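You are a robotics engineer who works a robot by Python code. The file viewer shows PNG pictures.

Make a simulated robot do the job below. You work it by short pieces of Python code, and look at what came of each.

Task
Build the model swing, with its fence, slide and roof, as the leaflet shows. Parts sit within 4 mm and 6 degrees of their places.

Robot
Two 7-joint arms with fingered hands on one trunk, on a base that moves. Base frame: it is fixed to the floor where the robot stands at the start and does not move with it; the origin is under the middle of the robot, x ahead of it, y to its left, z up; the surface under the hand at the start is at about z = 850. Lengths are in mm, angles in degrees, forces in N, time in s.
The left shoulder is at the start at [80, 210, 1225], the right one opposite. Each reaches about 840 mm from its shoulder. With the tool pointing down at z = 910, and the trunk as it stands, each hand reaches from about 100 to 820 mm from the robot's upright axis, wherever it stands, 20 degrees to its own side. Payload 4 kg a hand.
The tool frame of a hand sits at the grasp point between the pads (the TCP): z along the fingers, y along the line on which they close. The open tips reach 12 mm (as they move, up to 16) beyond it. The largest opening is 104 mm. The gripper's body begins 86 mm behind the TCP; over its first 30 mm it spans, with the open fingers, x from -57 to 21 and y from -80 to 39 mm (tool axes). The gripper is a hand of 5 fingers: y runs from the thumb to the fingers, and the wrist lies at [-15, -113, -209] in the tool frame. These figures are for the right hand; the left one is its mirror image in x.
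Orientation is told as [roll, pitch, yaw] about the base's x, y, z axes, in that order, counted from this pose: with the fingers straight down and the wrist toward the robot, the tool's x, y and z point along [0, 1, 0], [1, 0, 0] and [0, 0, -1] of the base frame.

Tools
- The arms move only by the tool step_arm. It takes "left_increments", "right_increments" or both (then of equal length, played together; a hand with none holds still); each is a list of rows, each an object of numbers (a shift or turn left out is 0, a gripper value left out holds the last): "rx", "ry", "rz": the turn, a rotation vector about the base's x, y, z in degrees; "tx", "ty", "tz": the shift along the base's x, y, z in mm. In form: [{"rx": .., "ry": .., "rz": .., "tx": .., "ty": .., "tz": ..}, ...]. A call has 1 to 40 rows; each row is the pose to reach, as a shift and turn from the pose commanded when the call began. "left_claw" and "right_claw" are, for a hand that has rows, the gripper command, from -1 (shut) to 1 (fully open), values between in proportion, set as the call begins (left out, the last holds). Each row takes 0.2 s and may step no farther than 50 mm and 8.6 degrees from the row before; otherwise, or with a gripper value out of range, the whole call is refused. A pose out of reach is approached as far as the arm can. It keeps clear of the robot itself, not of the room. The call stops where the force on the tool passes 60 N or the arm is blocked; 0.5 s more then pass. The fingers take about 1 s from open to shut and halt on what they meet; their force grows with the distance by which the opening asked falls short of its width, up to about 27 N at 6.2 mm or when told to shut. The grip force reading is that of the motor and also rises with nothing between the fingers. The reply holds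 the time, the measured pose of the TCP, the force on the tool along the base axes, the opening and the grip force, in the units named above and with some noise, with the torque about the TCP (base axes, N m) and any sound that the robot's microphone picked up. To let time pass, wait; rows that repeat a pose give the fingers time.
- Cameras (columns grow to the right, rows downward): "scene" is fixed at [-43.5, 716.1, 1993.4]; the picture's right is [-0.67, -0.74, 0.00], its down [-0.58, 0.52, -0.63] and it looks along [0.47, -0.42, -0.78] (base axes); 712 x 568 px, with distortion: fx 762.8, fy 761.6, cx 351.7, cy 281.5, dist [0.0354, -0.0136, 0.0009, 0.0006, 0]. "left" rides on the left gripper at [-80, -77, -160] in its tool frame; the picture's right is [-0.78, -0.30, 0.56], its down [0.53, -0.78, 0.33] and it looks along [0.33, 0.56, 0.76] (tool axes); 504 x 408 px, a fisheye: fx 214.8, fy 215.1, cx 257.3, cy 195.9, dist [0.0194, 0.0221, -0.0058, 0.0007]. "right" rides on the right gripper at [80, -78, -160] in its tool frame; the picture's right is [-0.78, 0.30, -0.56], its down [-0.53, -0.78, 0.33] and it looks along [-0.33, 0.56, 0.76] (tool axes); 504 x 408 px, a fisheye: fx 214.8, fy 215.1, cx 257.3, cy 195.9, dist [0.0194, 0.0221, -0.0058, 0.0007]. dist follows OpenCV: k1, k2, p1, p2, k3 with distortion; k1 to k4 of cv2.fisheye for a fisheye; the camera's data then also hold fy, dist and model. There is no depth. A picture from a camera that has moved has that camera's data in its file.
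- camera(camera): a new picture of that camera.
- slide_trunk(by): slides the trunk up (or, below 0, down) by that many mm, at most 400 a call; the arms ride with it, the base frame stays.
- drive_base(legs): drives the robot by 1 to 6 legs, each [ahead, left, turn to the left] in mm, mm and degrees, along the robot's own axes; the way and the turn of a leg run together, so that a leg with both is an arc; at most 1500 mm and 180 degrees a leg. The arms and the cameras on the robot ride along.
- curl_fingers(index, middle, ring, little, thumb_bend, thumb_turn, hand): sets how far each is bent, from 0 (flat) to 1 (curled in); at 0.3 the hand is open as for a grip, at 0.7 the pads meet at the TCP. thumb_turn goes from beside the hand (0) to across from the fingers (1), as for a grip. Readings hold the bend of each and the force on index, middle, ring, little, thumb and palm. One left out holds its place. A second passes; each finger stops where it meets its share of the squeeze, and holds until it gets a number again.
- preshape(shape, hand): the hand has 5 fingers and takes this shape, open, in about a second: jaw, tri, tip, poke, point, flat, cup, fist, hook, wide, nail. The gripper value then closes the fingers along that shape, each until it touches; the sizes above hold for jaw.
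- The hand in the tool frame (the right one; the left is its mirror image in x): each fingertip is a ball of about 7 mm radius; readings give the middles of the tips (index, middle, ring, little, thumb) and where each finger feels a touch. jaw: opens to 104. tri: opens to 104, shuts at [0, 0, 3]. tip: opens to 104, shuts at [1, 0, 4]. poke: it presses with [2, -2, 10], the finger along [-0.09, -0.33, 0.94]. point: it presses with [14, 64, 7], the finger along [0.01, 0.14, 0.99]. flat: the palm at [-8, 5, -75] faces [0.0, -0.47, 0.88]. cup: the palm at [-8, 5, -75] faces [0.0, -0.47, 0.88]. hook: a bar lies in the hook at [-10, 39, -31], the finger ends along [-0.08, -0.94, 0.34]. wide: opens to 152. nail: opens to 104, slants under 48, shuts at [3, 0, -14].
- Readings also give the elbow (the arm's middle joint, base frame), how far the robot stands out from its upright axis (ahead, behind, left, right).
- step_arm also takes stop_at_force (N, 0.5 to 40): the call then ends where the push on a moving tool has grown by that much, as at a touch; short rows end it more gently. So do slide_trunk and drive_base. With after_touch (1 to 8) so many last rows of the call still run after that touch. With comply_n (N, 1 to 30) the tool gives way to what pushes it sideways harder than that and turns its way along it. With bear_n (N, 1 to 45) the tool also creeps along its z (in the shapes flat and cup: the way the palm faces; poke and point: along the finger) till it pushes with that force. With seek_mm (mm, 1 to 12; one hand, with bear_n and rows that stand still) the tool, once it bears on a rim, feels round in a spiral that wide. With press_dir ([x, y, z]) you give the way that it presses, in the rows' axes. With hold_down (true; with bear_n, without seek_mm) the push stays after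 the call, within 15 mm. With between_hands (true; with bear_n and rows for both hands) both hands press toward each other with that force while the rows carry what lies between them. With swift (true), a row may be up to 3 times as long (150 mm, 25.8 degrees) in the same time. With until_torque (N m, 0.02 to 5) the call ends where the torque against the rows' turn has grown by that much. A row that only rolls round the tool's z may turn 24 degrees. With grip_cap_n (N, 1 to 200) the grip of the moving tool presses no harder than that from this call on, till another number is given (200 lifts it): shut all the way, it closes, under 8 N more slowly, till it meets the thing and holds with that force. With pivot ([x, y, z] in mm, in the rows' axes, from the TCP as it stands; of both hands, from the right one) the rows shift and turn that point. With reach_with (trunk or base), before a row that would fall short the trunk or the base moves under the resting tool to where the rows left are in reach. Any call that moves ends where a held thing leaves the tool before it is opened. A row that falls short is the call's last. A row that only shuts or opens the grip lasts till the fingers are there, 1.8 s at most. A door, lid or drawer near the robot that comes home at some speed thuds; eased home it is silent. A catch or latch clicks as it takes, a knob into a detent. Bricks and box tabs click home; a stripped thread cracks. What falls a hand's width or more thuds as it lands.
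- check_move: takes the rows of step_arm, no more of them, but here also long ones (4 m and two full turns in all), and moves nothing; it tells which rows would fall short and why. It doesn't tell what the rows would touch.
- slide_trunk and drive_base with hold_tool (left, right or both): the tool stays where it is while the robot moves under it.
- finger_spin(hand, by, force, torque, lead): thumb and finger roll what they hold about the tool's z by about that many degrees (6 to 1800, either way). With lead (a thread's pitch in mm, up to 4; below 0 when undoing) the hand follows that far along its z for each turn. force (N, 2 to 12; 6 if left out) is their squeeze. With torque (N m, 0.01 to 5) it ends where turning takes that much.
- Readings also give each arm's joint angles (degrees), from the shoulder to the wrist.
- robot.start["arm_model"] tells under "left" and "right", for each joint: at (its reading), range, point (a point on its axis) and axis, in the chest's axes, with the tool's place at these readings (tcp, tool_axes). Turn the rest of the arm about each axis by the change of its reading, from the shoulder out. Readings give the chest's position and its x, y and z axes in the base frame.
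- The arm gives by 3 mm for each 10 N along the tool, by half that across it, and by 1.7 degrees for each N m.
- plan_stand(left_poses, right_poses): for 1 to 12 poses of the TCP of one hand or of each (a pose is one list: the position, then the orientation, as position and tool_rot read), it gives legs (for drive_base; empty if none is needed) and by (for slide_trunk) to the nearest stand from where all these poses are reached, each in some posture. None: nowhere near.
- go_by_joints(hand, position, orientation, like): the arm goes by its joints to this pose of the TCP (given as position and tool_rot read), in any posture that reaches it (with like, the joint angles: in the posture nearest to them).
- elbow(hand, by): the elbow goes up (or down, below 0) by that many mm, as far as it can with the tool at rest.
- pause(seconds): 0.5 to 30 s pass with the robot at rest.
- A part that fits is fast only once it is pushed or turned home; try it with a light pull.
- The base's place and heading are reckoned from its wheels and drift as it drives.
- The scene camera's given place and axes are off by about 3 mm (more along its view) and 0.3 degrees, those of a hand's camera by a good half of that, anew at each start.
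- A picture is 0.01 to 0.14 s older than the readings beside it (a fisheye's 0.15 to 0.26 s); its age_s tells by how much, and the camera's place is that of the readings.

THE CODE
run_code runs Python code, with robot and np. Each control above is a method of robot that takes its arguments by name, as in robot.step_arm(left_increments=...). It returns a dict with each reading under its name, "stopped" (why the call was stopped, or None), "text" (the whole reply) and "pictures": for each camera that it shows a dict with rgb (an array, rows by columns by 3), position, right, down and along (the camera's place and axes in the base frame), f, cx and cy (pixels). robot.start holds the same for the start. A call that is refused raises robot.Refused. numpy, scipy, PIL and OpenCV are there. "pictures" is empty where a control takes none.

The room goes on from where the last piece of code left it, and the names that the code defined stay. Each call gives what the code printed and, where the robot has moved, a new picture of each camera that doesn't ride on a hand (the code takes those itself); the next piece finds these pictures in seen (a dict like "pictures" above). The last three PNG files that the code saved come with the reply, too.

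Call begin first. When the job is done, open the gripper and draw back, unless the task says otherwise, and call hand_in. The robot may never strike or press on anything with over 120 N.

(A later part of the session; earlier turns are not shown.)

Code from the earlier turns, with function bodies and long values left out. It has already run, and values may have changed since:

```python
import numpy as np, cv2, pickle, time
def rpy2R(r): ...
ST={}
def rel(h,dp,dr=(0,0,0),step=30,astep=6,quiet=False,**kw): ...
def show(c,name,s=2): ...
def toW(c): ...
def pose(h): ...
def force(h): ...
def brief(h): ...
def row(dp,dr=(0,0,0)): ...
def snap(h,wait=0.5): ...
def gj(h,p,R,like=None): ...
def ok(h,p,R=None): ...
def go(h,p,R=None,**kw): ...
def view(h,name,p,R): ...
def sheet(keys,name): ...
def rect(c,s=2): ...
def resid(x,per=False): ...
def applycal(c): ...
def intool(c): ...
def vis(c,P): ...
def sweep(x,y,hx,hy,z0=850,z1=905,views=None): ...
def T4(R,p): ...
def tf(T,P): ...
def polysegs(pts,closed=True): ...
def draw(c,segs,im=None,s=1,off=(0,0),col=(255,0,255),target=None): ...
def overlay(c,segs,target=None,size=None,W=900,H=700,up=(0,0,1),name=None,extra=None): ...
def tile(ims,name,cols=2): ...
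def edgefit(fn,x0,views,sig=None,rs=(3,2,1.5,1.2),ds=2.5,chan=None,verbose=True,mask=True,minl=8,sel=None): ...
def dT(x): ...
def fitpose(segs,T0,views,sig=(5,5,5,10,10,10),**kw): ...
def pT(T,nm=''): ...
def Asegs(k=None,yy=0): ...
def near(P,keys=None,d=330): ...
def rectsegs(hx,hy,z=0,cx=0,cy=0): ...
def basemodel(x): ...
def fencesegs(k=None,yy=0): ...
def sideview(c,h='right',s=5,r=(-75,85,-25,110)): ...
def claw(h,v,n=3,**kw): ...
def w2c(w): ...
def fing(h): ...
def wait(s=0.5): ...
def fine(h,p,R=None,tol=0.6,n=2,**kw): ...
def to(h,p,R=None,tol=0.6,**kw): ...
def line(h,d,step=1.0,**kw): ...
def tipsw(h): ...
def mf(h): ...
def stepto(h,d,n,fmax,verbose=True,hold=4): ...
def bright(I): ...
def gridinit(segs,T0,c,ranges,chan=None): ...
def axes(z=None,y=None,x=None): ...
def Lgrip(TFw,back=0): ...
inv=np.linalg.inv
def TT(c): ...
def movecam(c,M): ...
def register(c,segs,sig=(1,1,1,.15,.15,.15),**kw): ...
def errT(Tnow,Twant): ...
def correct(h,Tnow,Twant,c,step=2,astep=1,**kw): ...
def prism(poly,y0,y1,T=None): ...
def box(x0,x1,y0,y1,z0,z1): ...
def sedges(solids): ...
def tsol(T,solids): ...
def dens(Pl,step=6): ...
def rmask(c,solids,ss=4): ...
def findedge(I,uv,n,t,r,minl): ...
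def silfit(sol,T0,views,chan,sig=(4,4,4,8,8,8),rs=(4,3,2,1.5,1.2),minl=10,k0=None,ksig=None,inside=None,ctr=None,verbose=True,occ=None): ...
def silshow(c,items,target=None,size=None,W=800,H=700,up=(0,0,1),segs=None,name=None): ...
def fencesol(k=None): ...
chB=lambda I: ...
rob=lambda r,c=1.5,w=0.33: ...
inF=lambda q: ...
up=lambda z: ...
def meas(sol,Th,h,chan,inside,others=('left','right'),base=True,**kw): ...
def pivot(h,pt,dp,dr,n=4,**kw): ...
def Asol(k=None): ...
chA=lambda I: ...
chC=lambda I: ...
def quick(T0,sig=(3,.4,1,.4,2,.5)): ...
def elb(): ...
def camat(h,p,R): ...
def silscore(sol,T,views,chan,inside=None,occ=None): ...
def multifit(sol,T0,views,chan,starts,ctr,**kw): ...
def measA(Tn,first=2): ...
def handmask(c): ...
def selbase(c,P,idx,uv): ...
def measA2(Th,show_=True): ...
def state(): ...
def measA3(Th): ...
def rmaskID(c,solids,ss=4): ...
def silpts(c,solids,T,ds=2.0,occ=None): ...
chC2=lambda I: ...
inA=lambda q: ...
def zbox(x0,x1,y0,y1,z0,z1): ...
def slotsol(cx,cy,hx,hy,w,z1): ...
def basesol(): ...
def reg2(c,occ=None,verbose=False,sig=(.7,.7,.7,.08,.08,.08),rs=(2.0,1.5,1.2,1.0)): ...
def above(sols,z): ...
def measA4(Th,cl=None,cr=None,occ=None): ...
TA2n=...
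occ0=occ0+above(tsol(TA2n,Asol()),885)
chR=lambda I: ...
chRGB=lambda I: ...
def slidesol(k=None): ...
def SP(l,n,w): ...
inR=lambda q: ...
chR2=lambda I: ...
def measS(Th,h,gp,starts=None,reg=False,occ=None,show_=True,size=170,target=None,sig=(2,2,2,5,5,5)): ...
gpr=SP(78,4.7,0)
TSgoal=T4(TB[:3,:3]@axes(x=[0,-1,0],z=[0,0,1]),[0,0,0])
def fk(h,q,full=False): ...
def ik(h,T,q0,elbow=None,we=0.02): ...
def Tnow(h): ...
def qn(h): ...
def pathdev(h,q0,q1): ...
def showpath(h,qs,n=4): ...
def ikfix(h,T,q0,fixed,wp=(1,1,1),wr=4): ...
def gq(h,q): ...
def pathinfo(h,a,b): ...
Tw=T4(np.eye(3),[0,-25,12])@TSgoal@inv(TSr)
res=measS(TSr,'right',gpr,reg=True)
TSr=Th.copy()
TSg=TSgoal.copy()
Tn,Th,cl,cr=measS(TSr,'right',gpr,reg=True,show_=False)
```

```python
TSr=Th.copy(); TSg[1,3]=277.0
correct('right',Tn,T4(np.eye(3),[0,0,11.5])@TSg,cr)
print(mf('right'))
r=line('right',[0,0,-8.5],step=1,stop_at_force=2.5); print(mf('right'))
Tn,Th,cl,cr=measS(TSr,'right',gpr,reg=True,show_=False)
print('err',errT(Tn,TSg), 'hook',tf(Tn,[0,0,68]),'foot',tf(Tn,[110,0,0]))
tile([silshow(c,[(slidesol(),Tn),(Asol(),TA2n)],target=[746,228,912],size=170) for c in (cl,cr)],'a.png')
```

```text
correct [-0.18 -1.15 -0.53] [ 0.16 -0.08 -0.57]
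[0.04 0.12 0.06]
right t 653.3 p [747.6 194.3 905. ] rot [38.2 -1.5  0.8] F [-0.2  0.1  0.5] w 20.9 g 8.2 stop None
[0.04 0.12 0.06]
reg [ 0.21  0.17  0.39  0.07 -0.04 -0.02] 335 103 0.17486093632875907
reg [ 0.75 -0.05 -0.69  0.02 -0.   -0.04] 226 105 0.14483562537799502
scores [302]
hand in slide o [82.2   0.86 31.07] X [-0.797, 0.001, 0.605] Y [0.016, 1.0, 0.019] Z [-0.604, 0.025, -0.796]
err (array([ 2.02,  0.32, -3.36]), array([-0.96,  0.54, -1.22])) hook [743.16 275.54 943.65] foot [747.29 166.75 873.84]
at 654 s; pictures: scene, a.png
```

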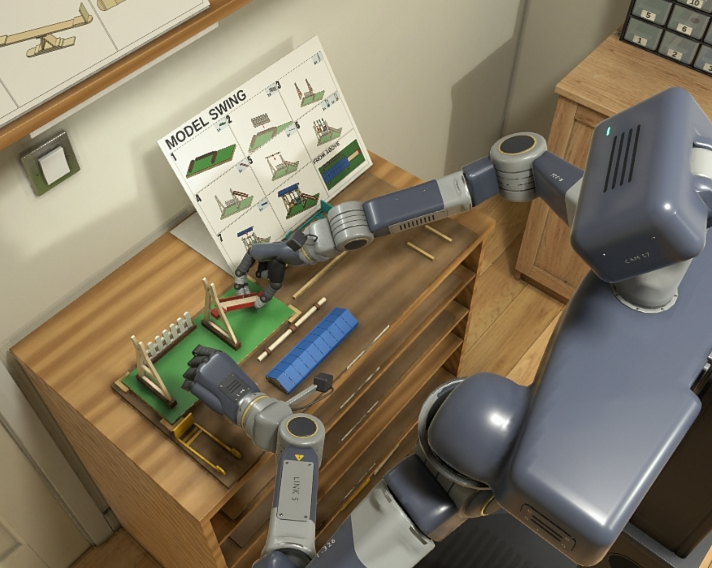

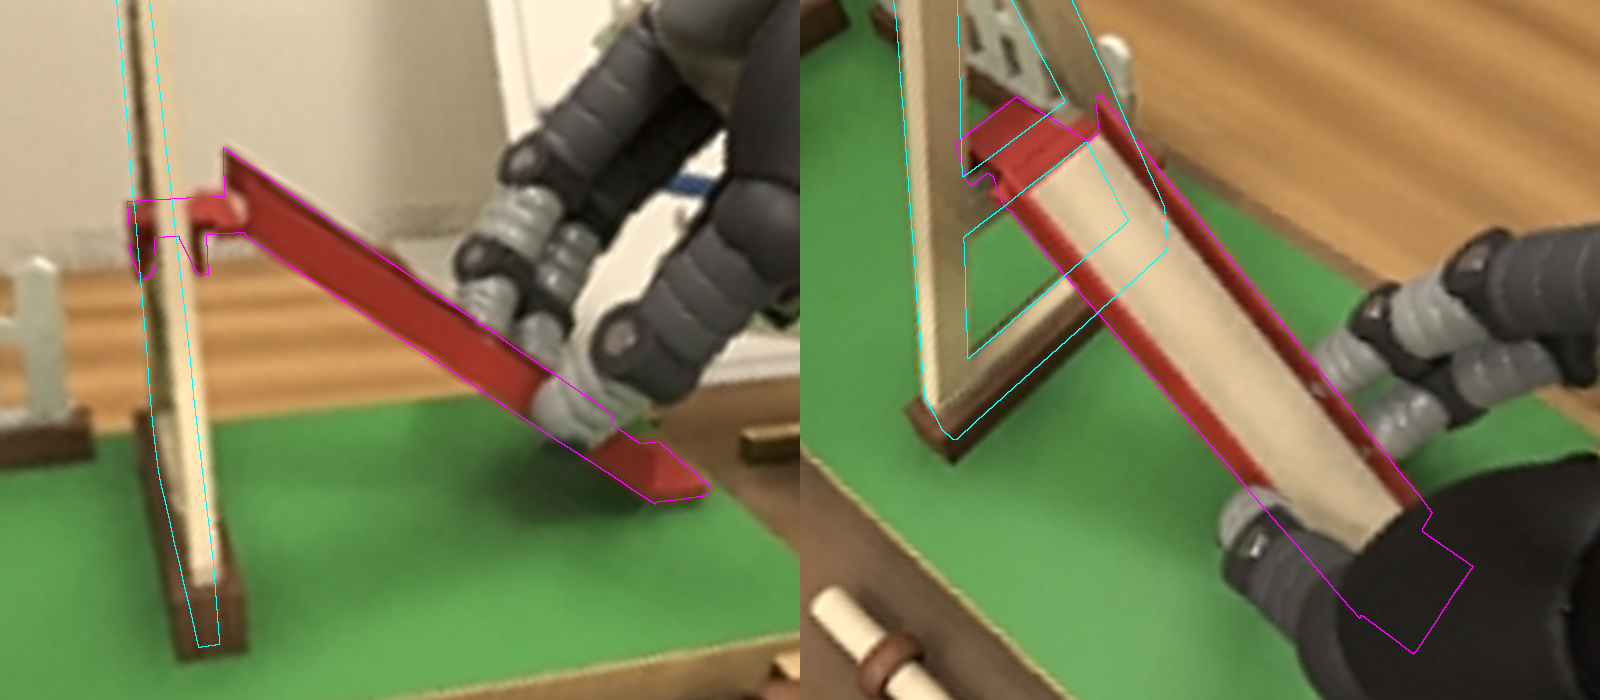

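```python
TSr=Th.copy(); TSg[1,3]=276.0; TSg[0,3]=745.6
correct('right',Tn,T4(np.eye(3),[0,0,2.5])@TSg,cr)
Tn,Th,cl,cr=measS(TSr,'right',gpr,reg=True,show_=False)
print('err',errT(Tn,TSg), 'hook',tf(Tn,[0,0,68]),'foot',tf(Tn,[110,0,0])); fing('right')
tile([silshow(c,[(slidesol(),Tn),(Asol(),TA2n)],target=[746,228,912],size=170) for c in (cl,cr)],'a.png')
```

```text
correct [ 0.36 -0.23  0.5 ] [-0.96  0.54 -1.22]
reg [ 0.2   0.19  0.35  0.07 -0.05 -0.02] 331 104 0.15994859102275694
reg [ 0.55  0.26 -0.56  0.03 -0.01 -0.01] 227 102 0.17484717372215233
scores [329]
hand in slide o [82.71  4.49 30.82] X [-0.792, -0.055, 0.608] Y [-0.029, 0.998, 0.053] Z [-0.61, 0.025, -0.792]
err (array([ 1.24, -0.69, -4.77]), array([-0.1 , -1.98,  2.65])) hook [746.71 276.51 945.03] foot [740.45 166.76 876.92]
w 21.8 g 8.7 tips [[7.2, 17.1, 4.2], [-9.2, 17.3, 3.6], [-24.9, -4.6, -66.1], [-36.9, -4.7, -71.3], [0.9, -18.4, 2.8]] ff [4.3, 3.0, 0.0, 0.0, 7.4, 0.1]
at 655 s; pictures: scene, a.png
```

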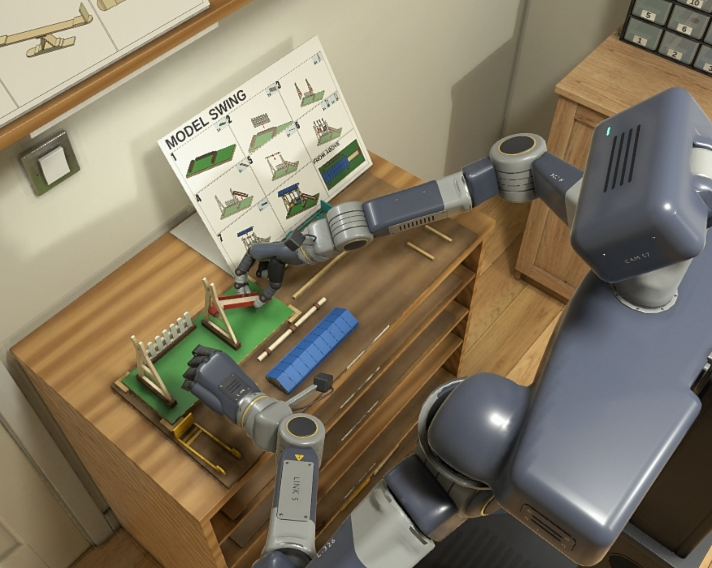

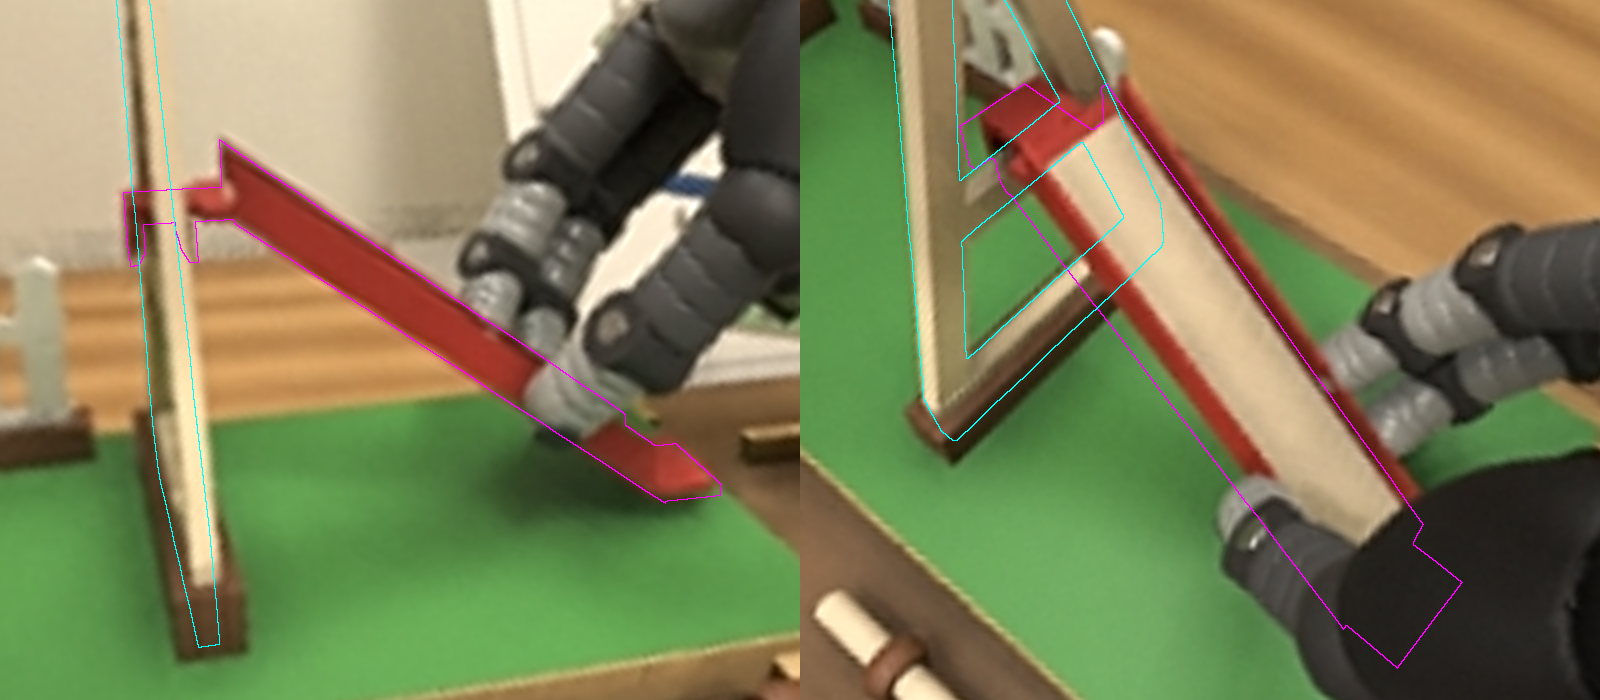

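```python
starts=[np.array([0,dy,0,rx,0,rz],float) for dy in (0,1.5) for rx in (0,-4,4) for rz in (0,-3,-5)]
try:
    Tn,Th,cl,cr=measS(TSr,'right',gpr,starts=starts,reg=True,show_=False)
except Exception as e:
    import traceback; traceback.print_exc()
print('err',errT(Tn,TSg), 'hook',tf(Tn,[0,0,68]),'foot',tf(Tn,[110,0,0])); fing('right')
tile([silshow(c,[(slidesol(),Tn),(Asol(),TA2n)],target=[746,228,912],size=170) for c in (cl,cr)],'a.png')
```

```text
reg [ 0.21  0.18  0.36  0.08 -0.05 -0.02] 331 104 0.1719520314567869
reg [ 0.49  0.33 -0.55  0.03 -0.01 -0.01] 226 100 0.17160723656762367
scores [325, 352, 350, 349, 350, 353, 329, 330, 353, 346, 339, 349, 346, 348, 347, 284, 350, 352]
hand in slide o [82.54  0.54 31.44] X [-0.794, -0.041, 0.607] Y [-0.022, 0.999, 0.04] Z [-0.608, 0.018, -0.794]
err (array([-2.61, -0.37, -4.2 ]), array([-0.24, -1.2 ,  2.25])) hook [749.63 276.07 944.48] foot [745.07 166.42 876.07]
w 21.8 g 7.6 tips [[7.2, 17.1, 4.2], [-9.2, 17.3, 3.6], [-24.9, -4.6, -66.1], [-36.9, -4.7, -71.3], [0.9, -18.4, 2.8]] ff [4.2, 3.1, 0.1, 0.0, 7.4, 0.0]
at 656 s; pictures: scene, a.png
```

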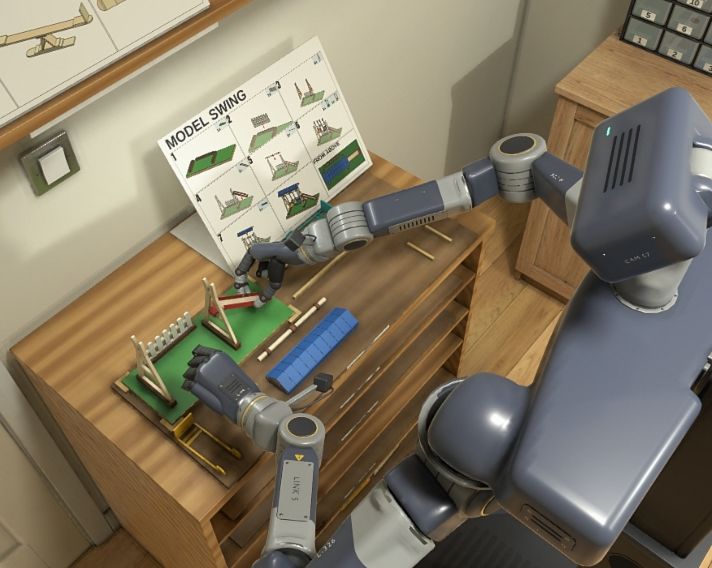

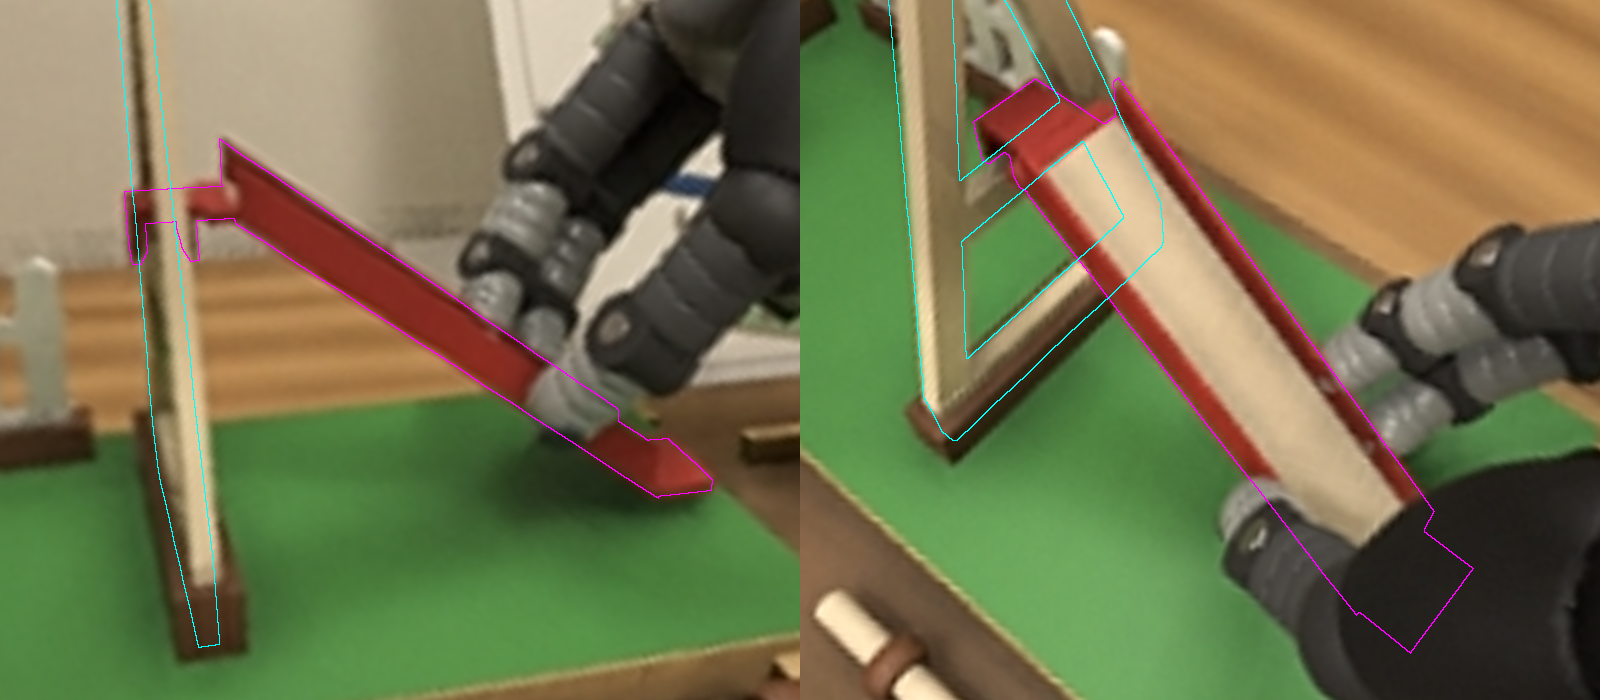

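```python
TSr=Th.copy()
starts=[np.array([0,0,0,rx,0,rz],float) for rx in (0,-3,3) for rz in (0,-3,3)]
correct('right',Tn,T4(np.eye(3),[0,0,1.5])@TSg,cr); fing('right')
Tn,Th,cl,cr=measS(TSr,'right',gpr,starts=starts,reg=True,show_=False)
print('err',errT(Tn,TSg), 'hook',tf(Tn,[0,0,68]),'foot',tf(Tn,[110,0,0])); fing('right'); print(mf('right'))
tile([silshow(c,[(slidesol(),Tn),(Asol(),TA2n)],target=[746,228,912],size=170) for c in (cl,cr)],'a.png')
```

```text
correct [-0.03 -0.24 -2.36] [-0.24 -1.2   2.25]
w 21.8 g 8.4 tips [[7.2, 17.1, 4.2], [-9.2, 17.3, 3.6], [-24.9, -4.6, -66.1], [-36.9, -4.7, -71.3], [0.9, -18.4, 2.8]] ff [4.2, 3.1, 0.1, 0.0, 7.3, 0.0]
reg [ 0.15  0.15  0.39  0.07 -0.04 -0.02] 329 103 0.17806349530177323
reg [ 0.86  1.17 -0.77  0.06 -0.01  0.02] 218 103 0.19642389378663686
scores [300, 299, 303, 300, 281, 302, 300, 299, 260]
hand in slide o [81.98  0.66 31.29] X [-0.798, -0.02, 0.602] Y [-0.0, 0.999, 0.033] Z [-0.603, 0.026, -0.798]
err (array([ 0.73, -0.06, -0.69]), array([-0.09,  0.36, -1.08])) hook [744.44 275.95 940.99] foot [748.12 166.1  872.84]
w 21.8 g 8.1 tips [[7.2, 17.1, 4.2], [-9.2, 17.3, 3.6], [-24.9, -4.6, -66.1], [-36.9, -4.7, -71.3], [0.2, -18.8, 3.1]] ff [3.9, 3.5, 0.1, 0.1, 7.3, 0.1]
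[ 0.38 -0.2   0.2 ]
at 658 s; pictures: scene, a.png
```

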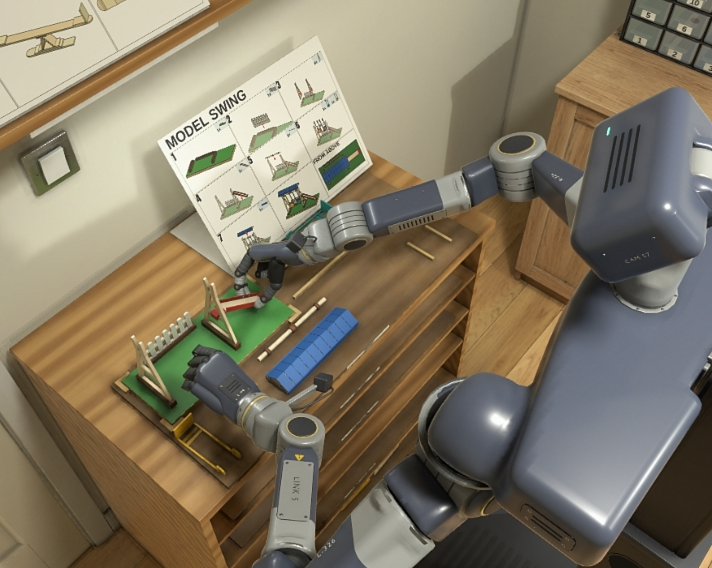

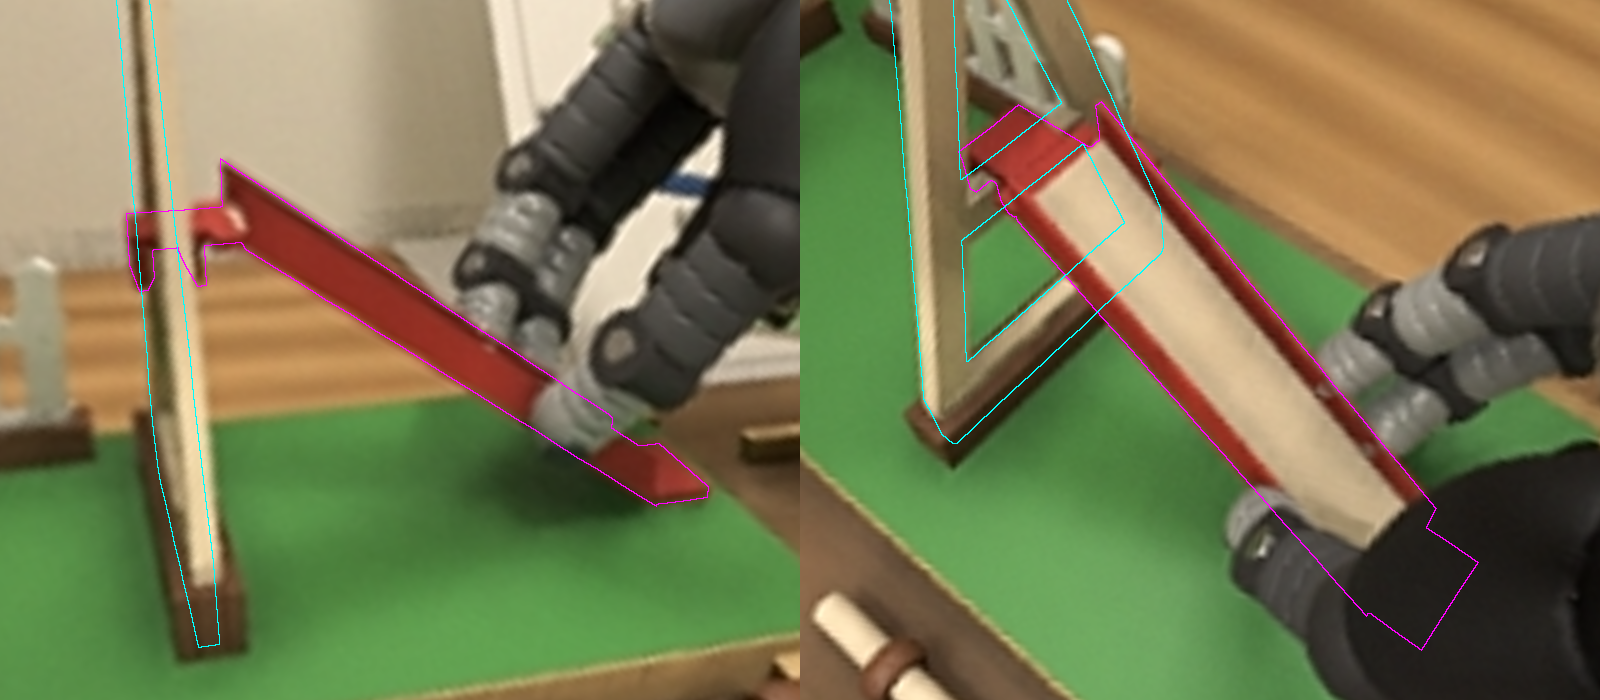

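```python
TSr=Th.copy()
rel('right',[0,0,-1.0],step=0.5); print(mf('right'))
claw('right',w2c(36),4); fing('right')
claw('right',w2c(46),3); fing('right')
cl=reg2(snap('left'),occ0); cr=reg2(snap('right',0),occ0)
TSn=multifit(slidesol(),Tn,[cl,cr],chR2,starts,gpr,inside=inR,verbose=False) if False else None
Tn,Th,cl,cr=measS(TSr,'right',gpr,starts=starts,reg=True,show_=False)
print('err',errT(Tn,TSg), 'hook',tf(Tn,[0,0,68]),'foot',tf(Tn,[110,0,0]))
tile([silshow(c,[(slidesol(),Tn),(Asol(),TA2n)],target=[746,228,912],size=170) for c in (cl,cr)],'a.png')
```

```text
right t 658.5 p [747.7 194.2 902.5] rot [37.3 -2.2  1.7] F [-0.   0.7 -0.8] w 21.8 g 8.2 stop None
[ 0.38 -0.2   0.2 ]
w 35.8 g 0.1 tips [[8.5, 24.9, 4.3], [-9.5, 25.5, 4.1], [-25.1, -6.6, -56.0], [-36.9, -7.9, -61.9], [0.2, -26.4, 3.2]] ff [0.0, 0.0, 0.0, 0.0, 0.0, 0.1]
w 44.1 g 0.1 tips [[8.7, 29.5, 4.5], [-8.7, 29.9, 3.9], [-24.8, -7.8, -54.3], [-36.4, -8.5, -62.8], [0.1, -30.0, 2.5]] ff [0.0, 0.1, 0.1, 0.0, 0.0, 0.0]
reg [ 0.19  0.16  0.39  0.07 -0.04 -0.02] 335 104 0.1766697223101438
reg [ 0.55  0.58 -0.86  0.03  0.   -0.01] 219 103 0.17603362288201357
scores [326, 325, 326, 328, 325, 330, 325, 327, 281]
hand in slide o [82.25  0.69 31.64] X [-0.801, -0.017, 0.599] Y [0.013, 0.999, 0.045] Z [-0.599, 0.044, -0.8]
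err (array([2.64, 0.26, 0.15]), array([-0.36, -0.33, -1.86])) hook [743.36 275.32 940.15] foot [747.7  165.84 871.44]
at 663 s; pictures: scene, a.png
```

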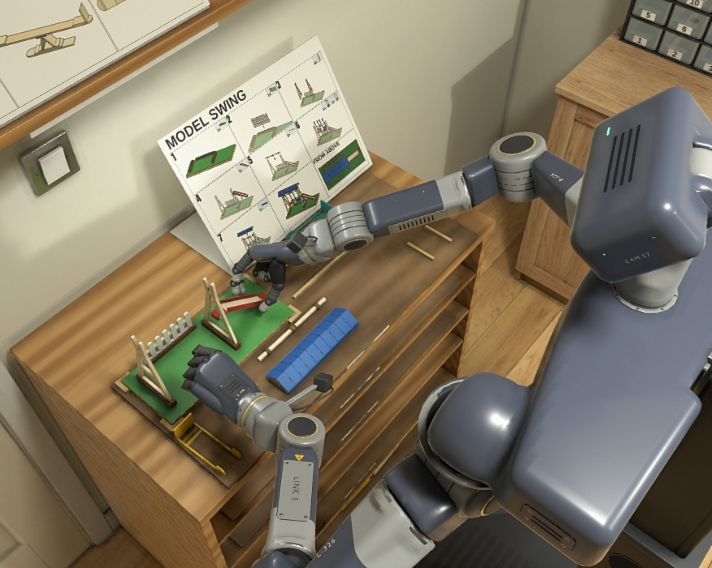

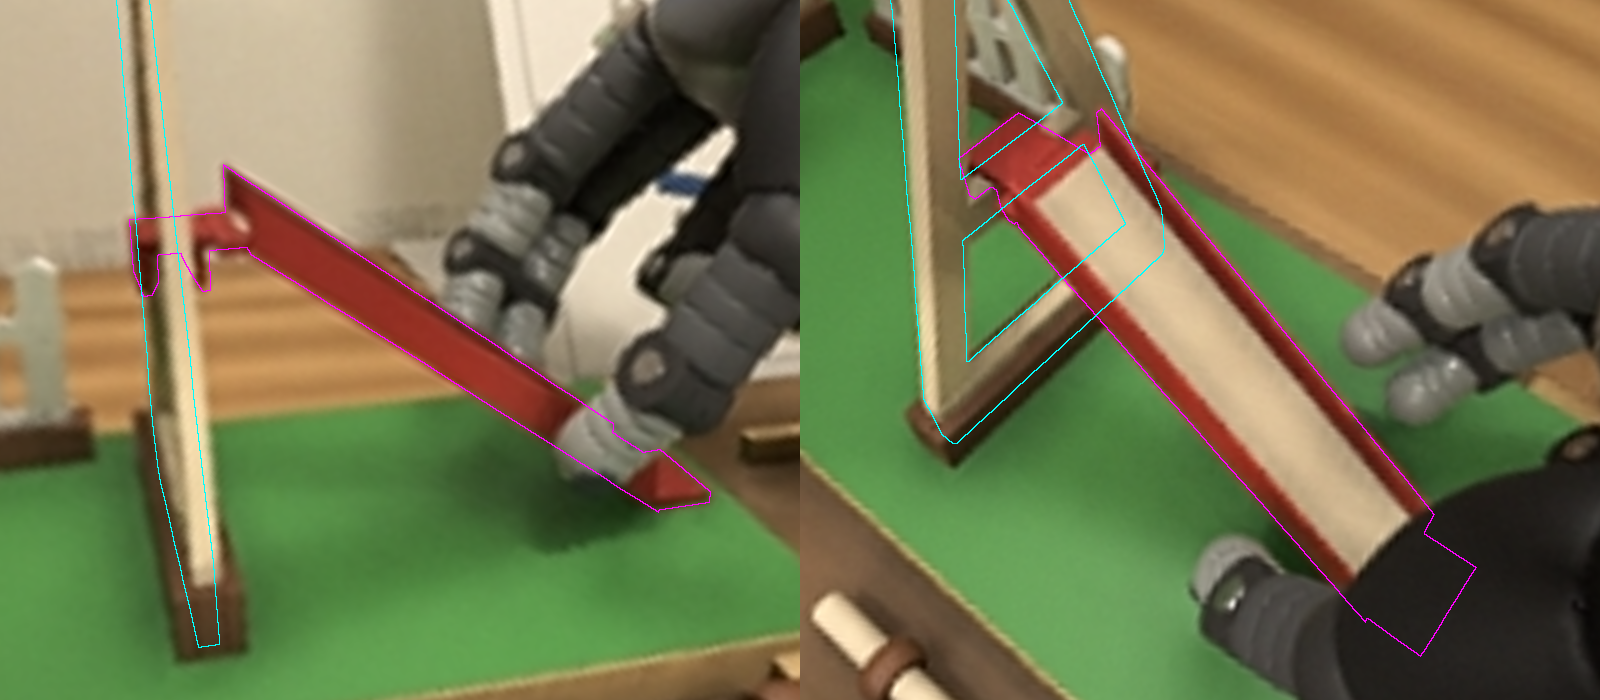

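```python
p,R=pose('right')
rel('right',-R[:,2]*45,step=8)
c1=reg2(snap('right'),occ0,True)
TSn=Tn.copy()
go('right',[690,150,1000],[25,-20,0],step=20); 
c2=reg2(snap('right'),occ0,True); c3=reg2(snap('left',0),occ0,True)
T=silfit(slidesol(),TSn,[c1,c2,c3],chR2,inside=inR,rs=(2,1.5,1.2,1),sig=(2,2,2,3,3,3))
print('hook',tf(T,[0,0,68]),'foot',tf(T,[110,0,0]),errT(T,TSg))
tile([silshow(c,[(slidesol(),T),(Asol(),TA2n)],target=[746,228,912],size=190) for c in (c1,c2)],'a.png'); show(c2,'b.png')
```

```text
right t 664.4 p [748.6 167.5 939.1] rot [37.3 -2.2  1.7] F [0.3 0.2 0.1] w 44.2 g 0.1 stop None
reg [ 0.77  0.77 -0.58  0.07 -0.01  0.01] 260 113 0.25714811207022925
right t 666.6 p [ 689.9  148.9 1000.6] rot [ 25.  -20.1  -0.1] F [ 0.2 -0.1  0. ] w 44.2 g 0.0 stop None
reg [ 0.57  0.52 -0.52  0.03  0.01  0.  ] 321 121 0.20989337637339217
reg [ 0.14  0.17  0.4   0.08 -0.05 -0.01] 339 104 0.17049187428888857
sil [-0.    0.36 -0.15 -0.09 -0.06  0.17  0.06] n [114, 130, 371] med [0.21, 0.16, 0.18] sd [0.13 0.15 0.12 0.48 0.12 0.38]
hook [743.63 275.35 939.96] foot [748.2  165.82 871.36] (array([2.48, 0.3 , 0.34]), array([-0.3 , -0.42, -2.04]))
at 667 s; pictures: scene, a.png, b.png
```

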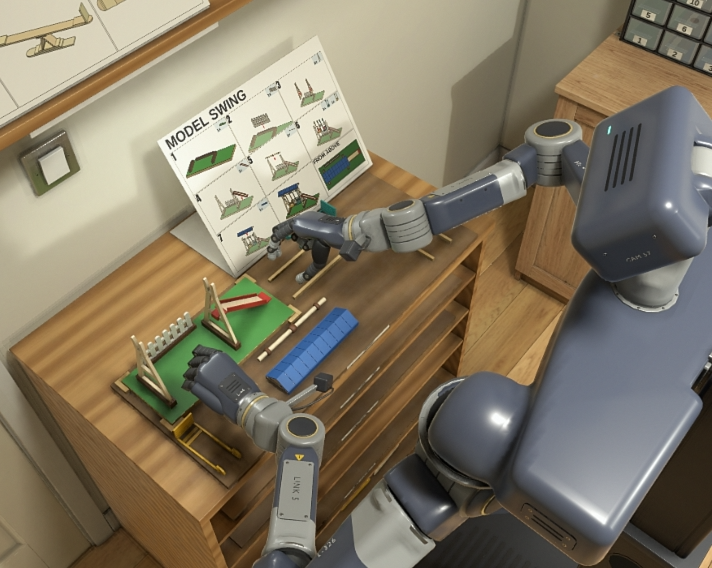

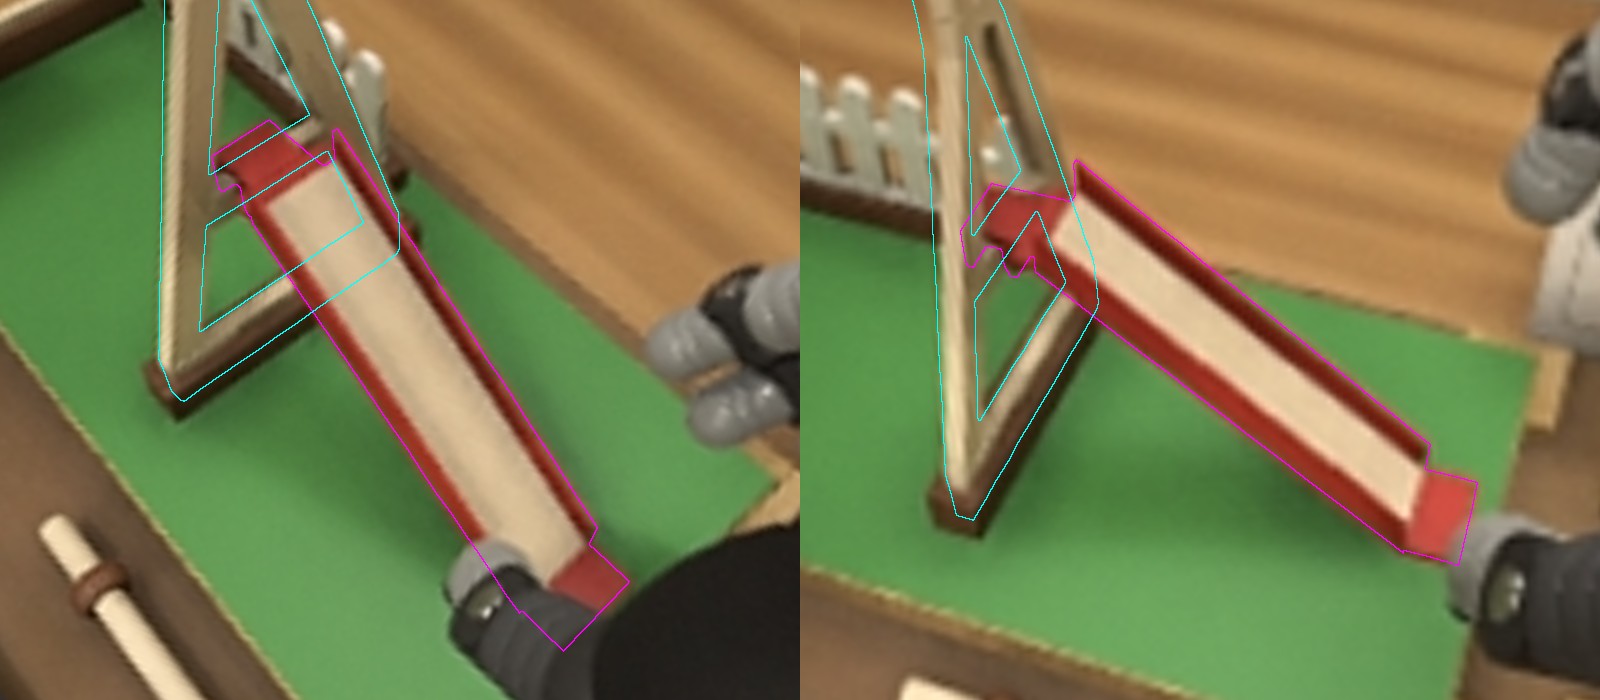

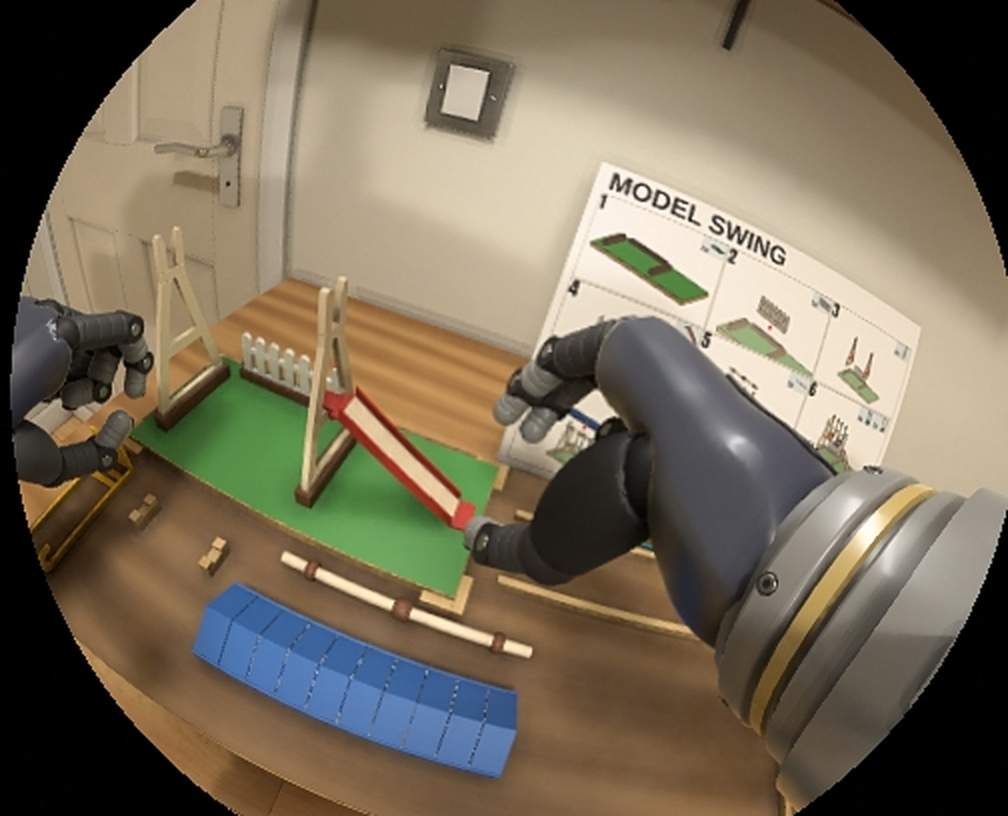

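```python
TSn=T.copy()
Rr=rpy2R([40,0,0]); th=np.array(ST['right_fingertips'][4]); print(th, SP(30,4.7,0), SP(78,4.7,0))
ball=tf(TSn,SP(28,4.7,0)+np.array([0,-13-7.3-4,0])); p=ball-Rr@th; print(ball,p)
go('right',p-Rr[:,2]*45,Rr,step=20)
go('right',p,Rr,step=6,stop_at_force=3)
def mS(T0,size=120,target=(746,248,925)):
    cl=reg2(snap('left'),occ0); cr=reg2(snap('right',0),occ0)
    T=silfit(slidesol(),T0,[cl,cr],chR2,inside=inR,rs=(3,2,1.5,1.2,1),sig=(.5,3,.3,.5,.3,3),verbose=False)
    print('hook',tf(T,[0,0,68]),'foot',tf(T,[110,0,0]),'thumb',tf(TT(cr),ST['right_fingertips'][4]),'in slide',tf(inv(T)@TT(cr),ST['right_fingertips'][4]))
    tile([silshow(c,[(slidesol(),T),(Asol(),TA2n)],target=target,size=size) for c in (cl,cr)],'a.png'); return T
TSn=mS(TSn)
```

```text
[  0.1 -30.    2.5] [40.35  0.   53.81] [78.8   0.   25.07]
[721.05 235.6  926.93] [751.05 233.91 928.78]
right t 668.7 p [751.3 204.2 964.3] rot [39.9 -0.1  0.2] F [0.4 0.7 0.3] w 44.2 g 0.0 stop None
right t 671.4 p [750.9 234.5 929. ] rot [39.8  0.  -0.2] F [ 0.1 -0.3  0.1] w 44.2 g 0.1 stop None
hook [742.81 274.88 939.96] foot [749.49 165.68 871.  ] thumb [719.78 234.99 927.72] in slide [ 38.4  -25.5   55.91]
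at 672 s; pictures: scene, a.png
```

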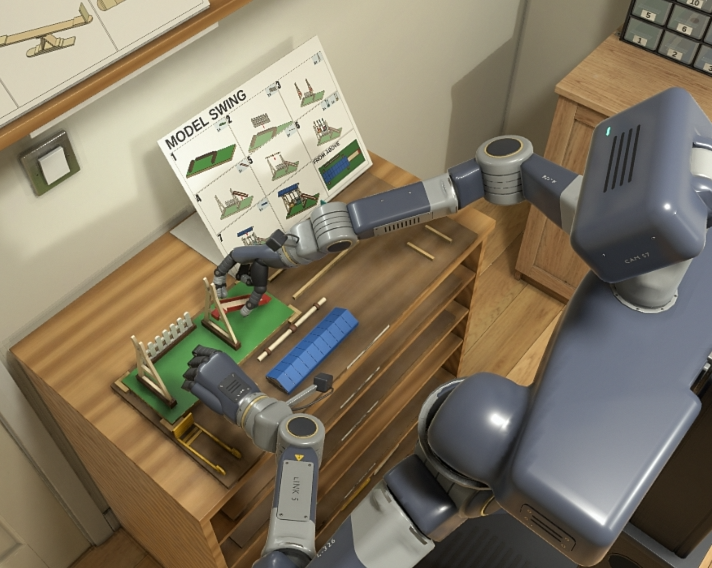

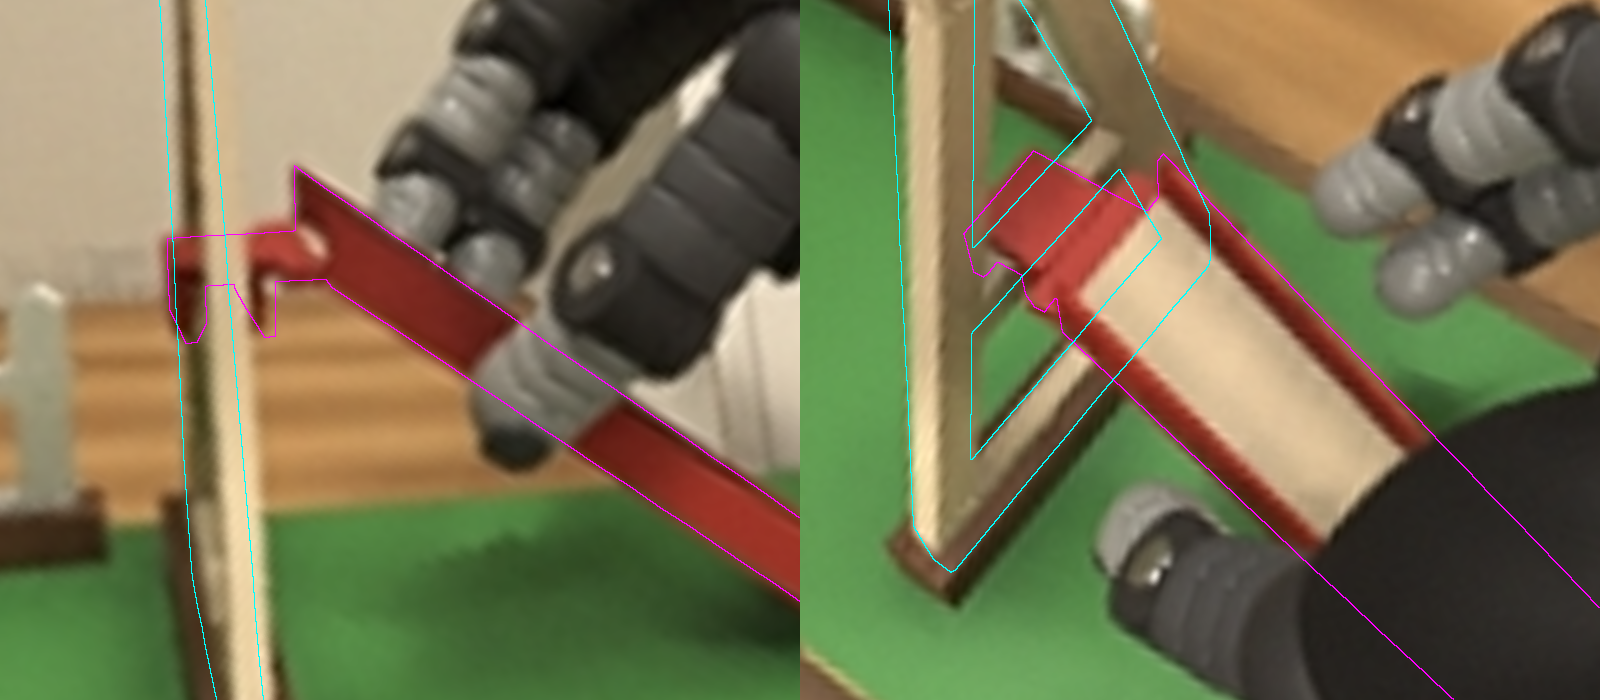

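```python
line('right',[5.2,0,0],step=0.7); TSn=mS(T)
line('right',[1.0,0,0],step=0.5); TSn=mS(TSn)
```

```text
right t 673.8 p [756.9 234.6 928.8] rot [39.8  0.  -0.2] F [-0.1  0.1 -0.4] w 44.2 g 0.0 stop None
hook [743.88 275.13 939.91] foot [748.23 165.69 871.14] thumb [725.36 235.21 928.01] in slide [ 39.11 -20.21  56.18]
right t 674.9 p [756.  233.6 929.3] rot [39.8  0.  -0.2] F [ 0.4 -0.6 -0.5] w 44.2 g 0.1 stop None
hook [744.16 275.02 939.78] foot [748.38 165.61 870.98] thumb [725.78 235.32 928.16] in slide [ 38.89 -20.06  56.4 ]
at 675 s; pictures: scene, a.png
```

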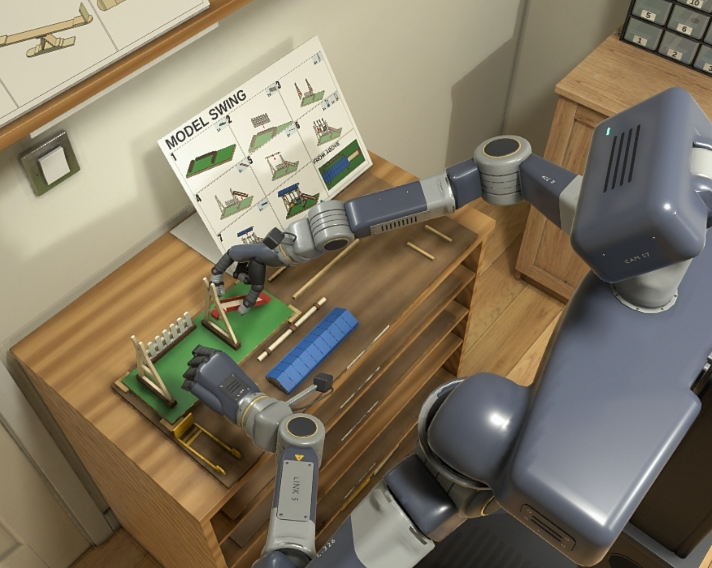

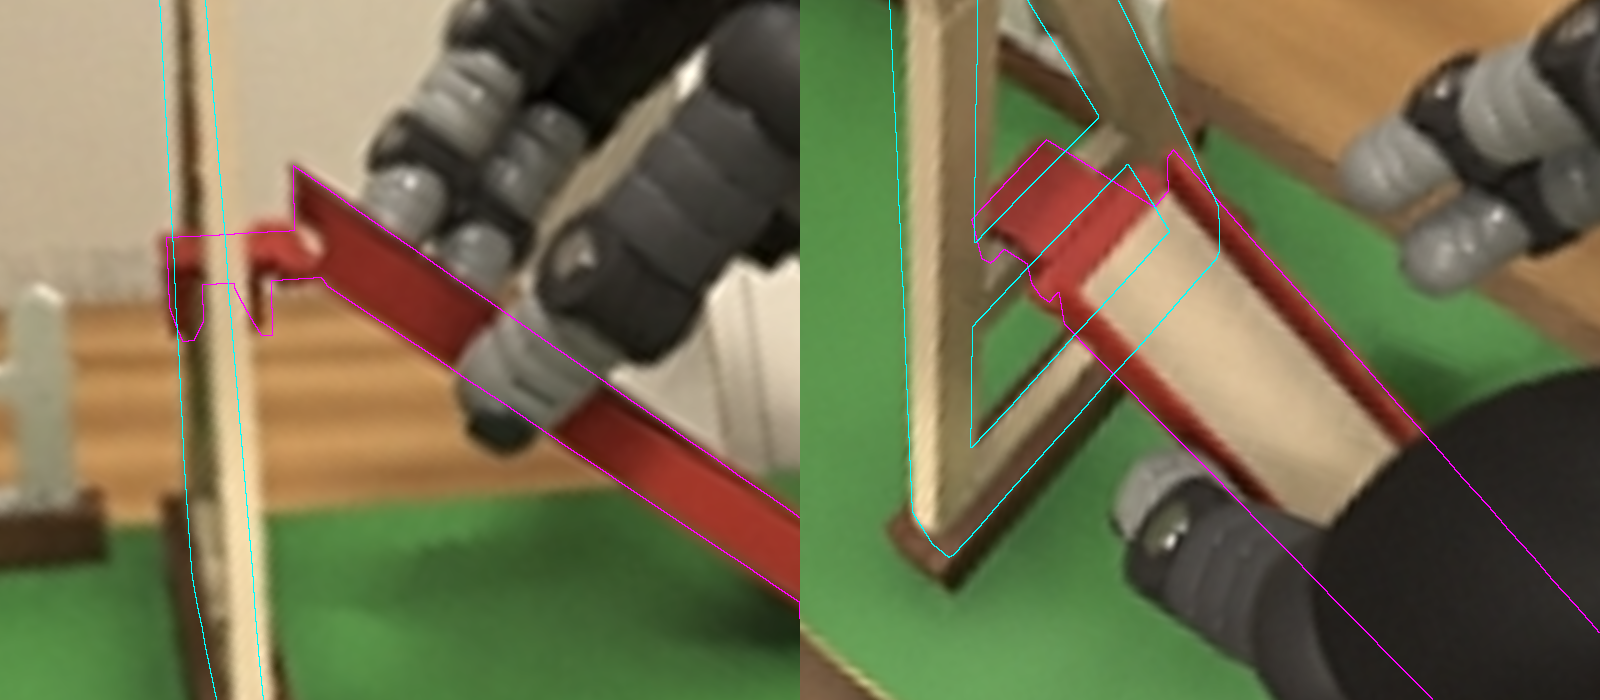

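```python
line('right',[1.3,0,0],step=0.4); TSn=mS(TSn)
```

```text
right t 676.3 p [757.8 233.2 930.2] rot [39.8  0.  -0.5] F [-0.2 -0.6  1.2] w 44.2 g 0.0 stop None
hook [746.13 274.91 939.71] foot [748.66 165.38 871.  ] thumb [727.   234.6  928.65] in slide [ 39.74 -20.27  56.89]
at 677 s; pictures: scene, a.png
```

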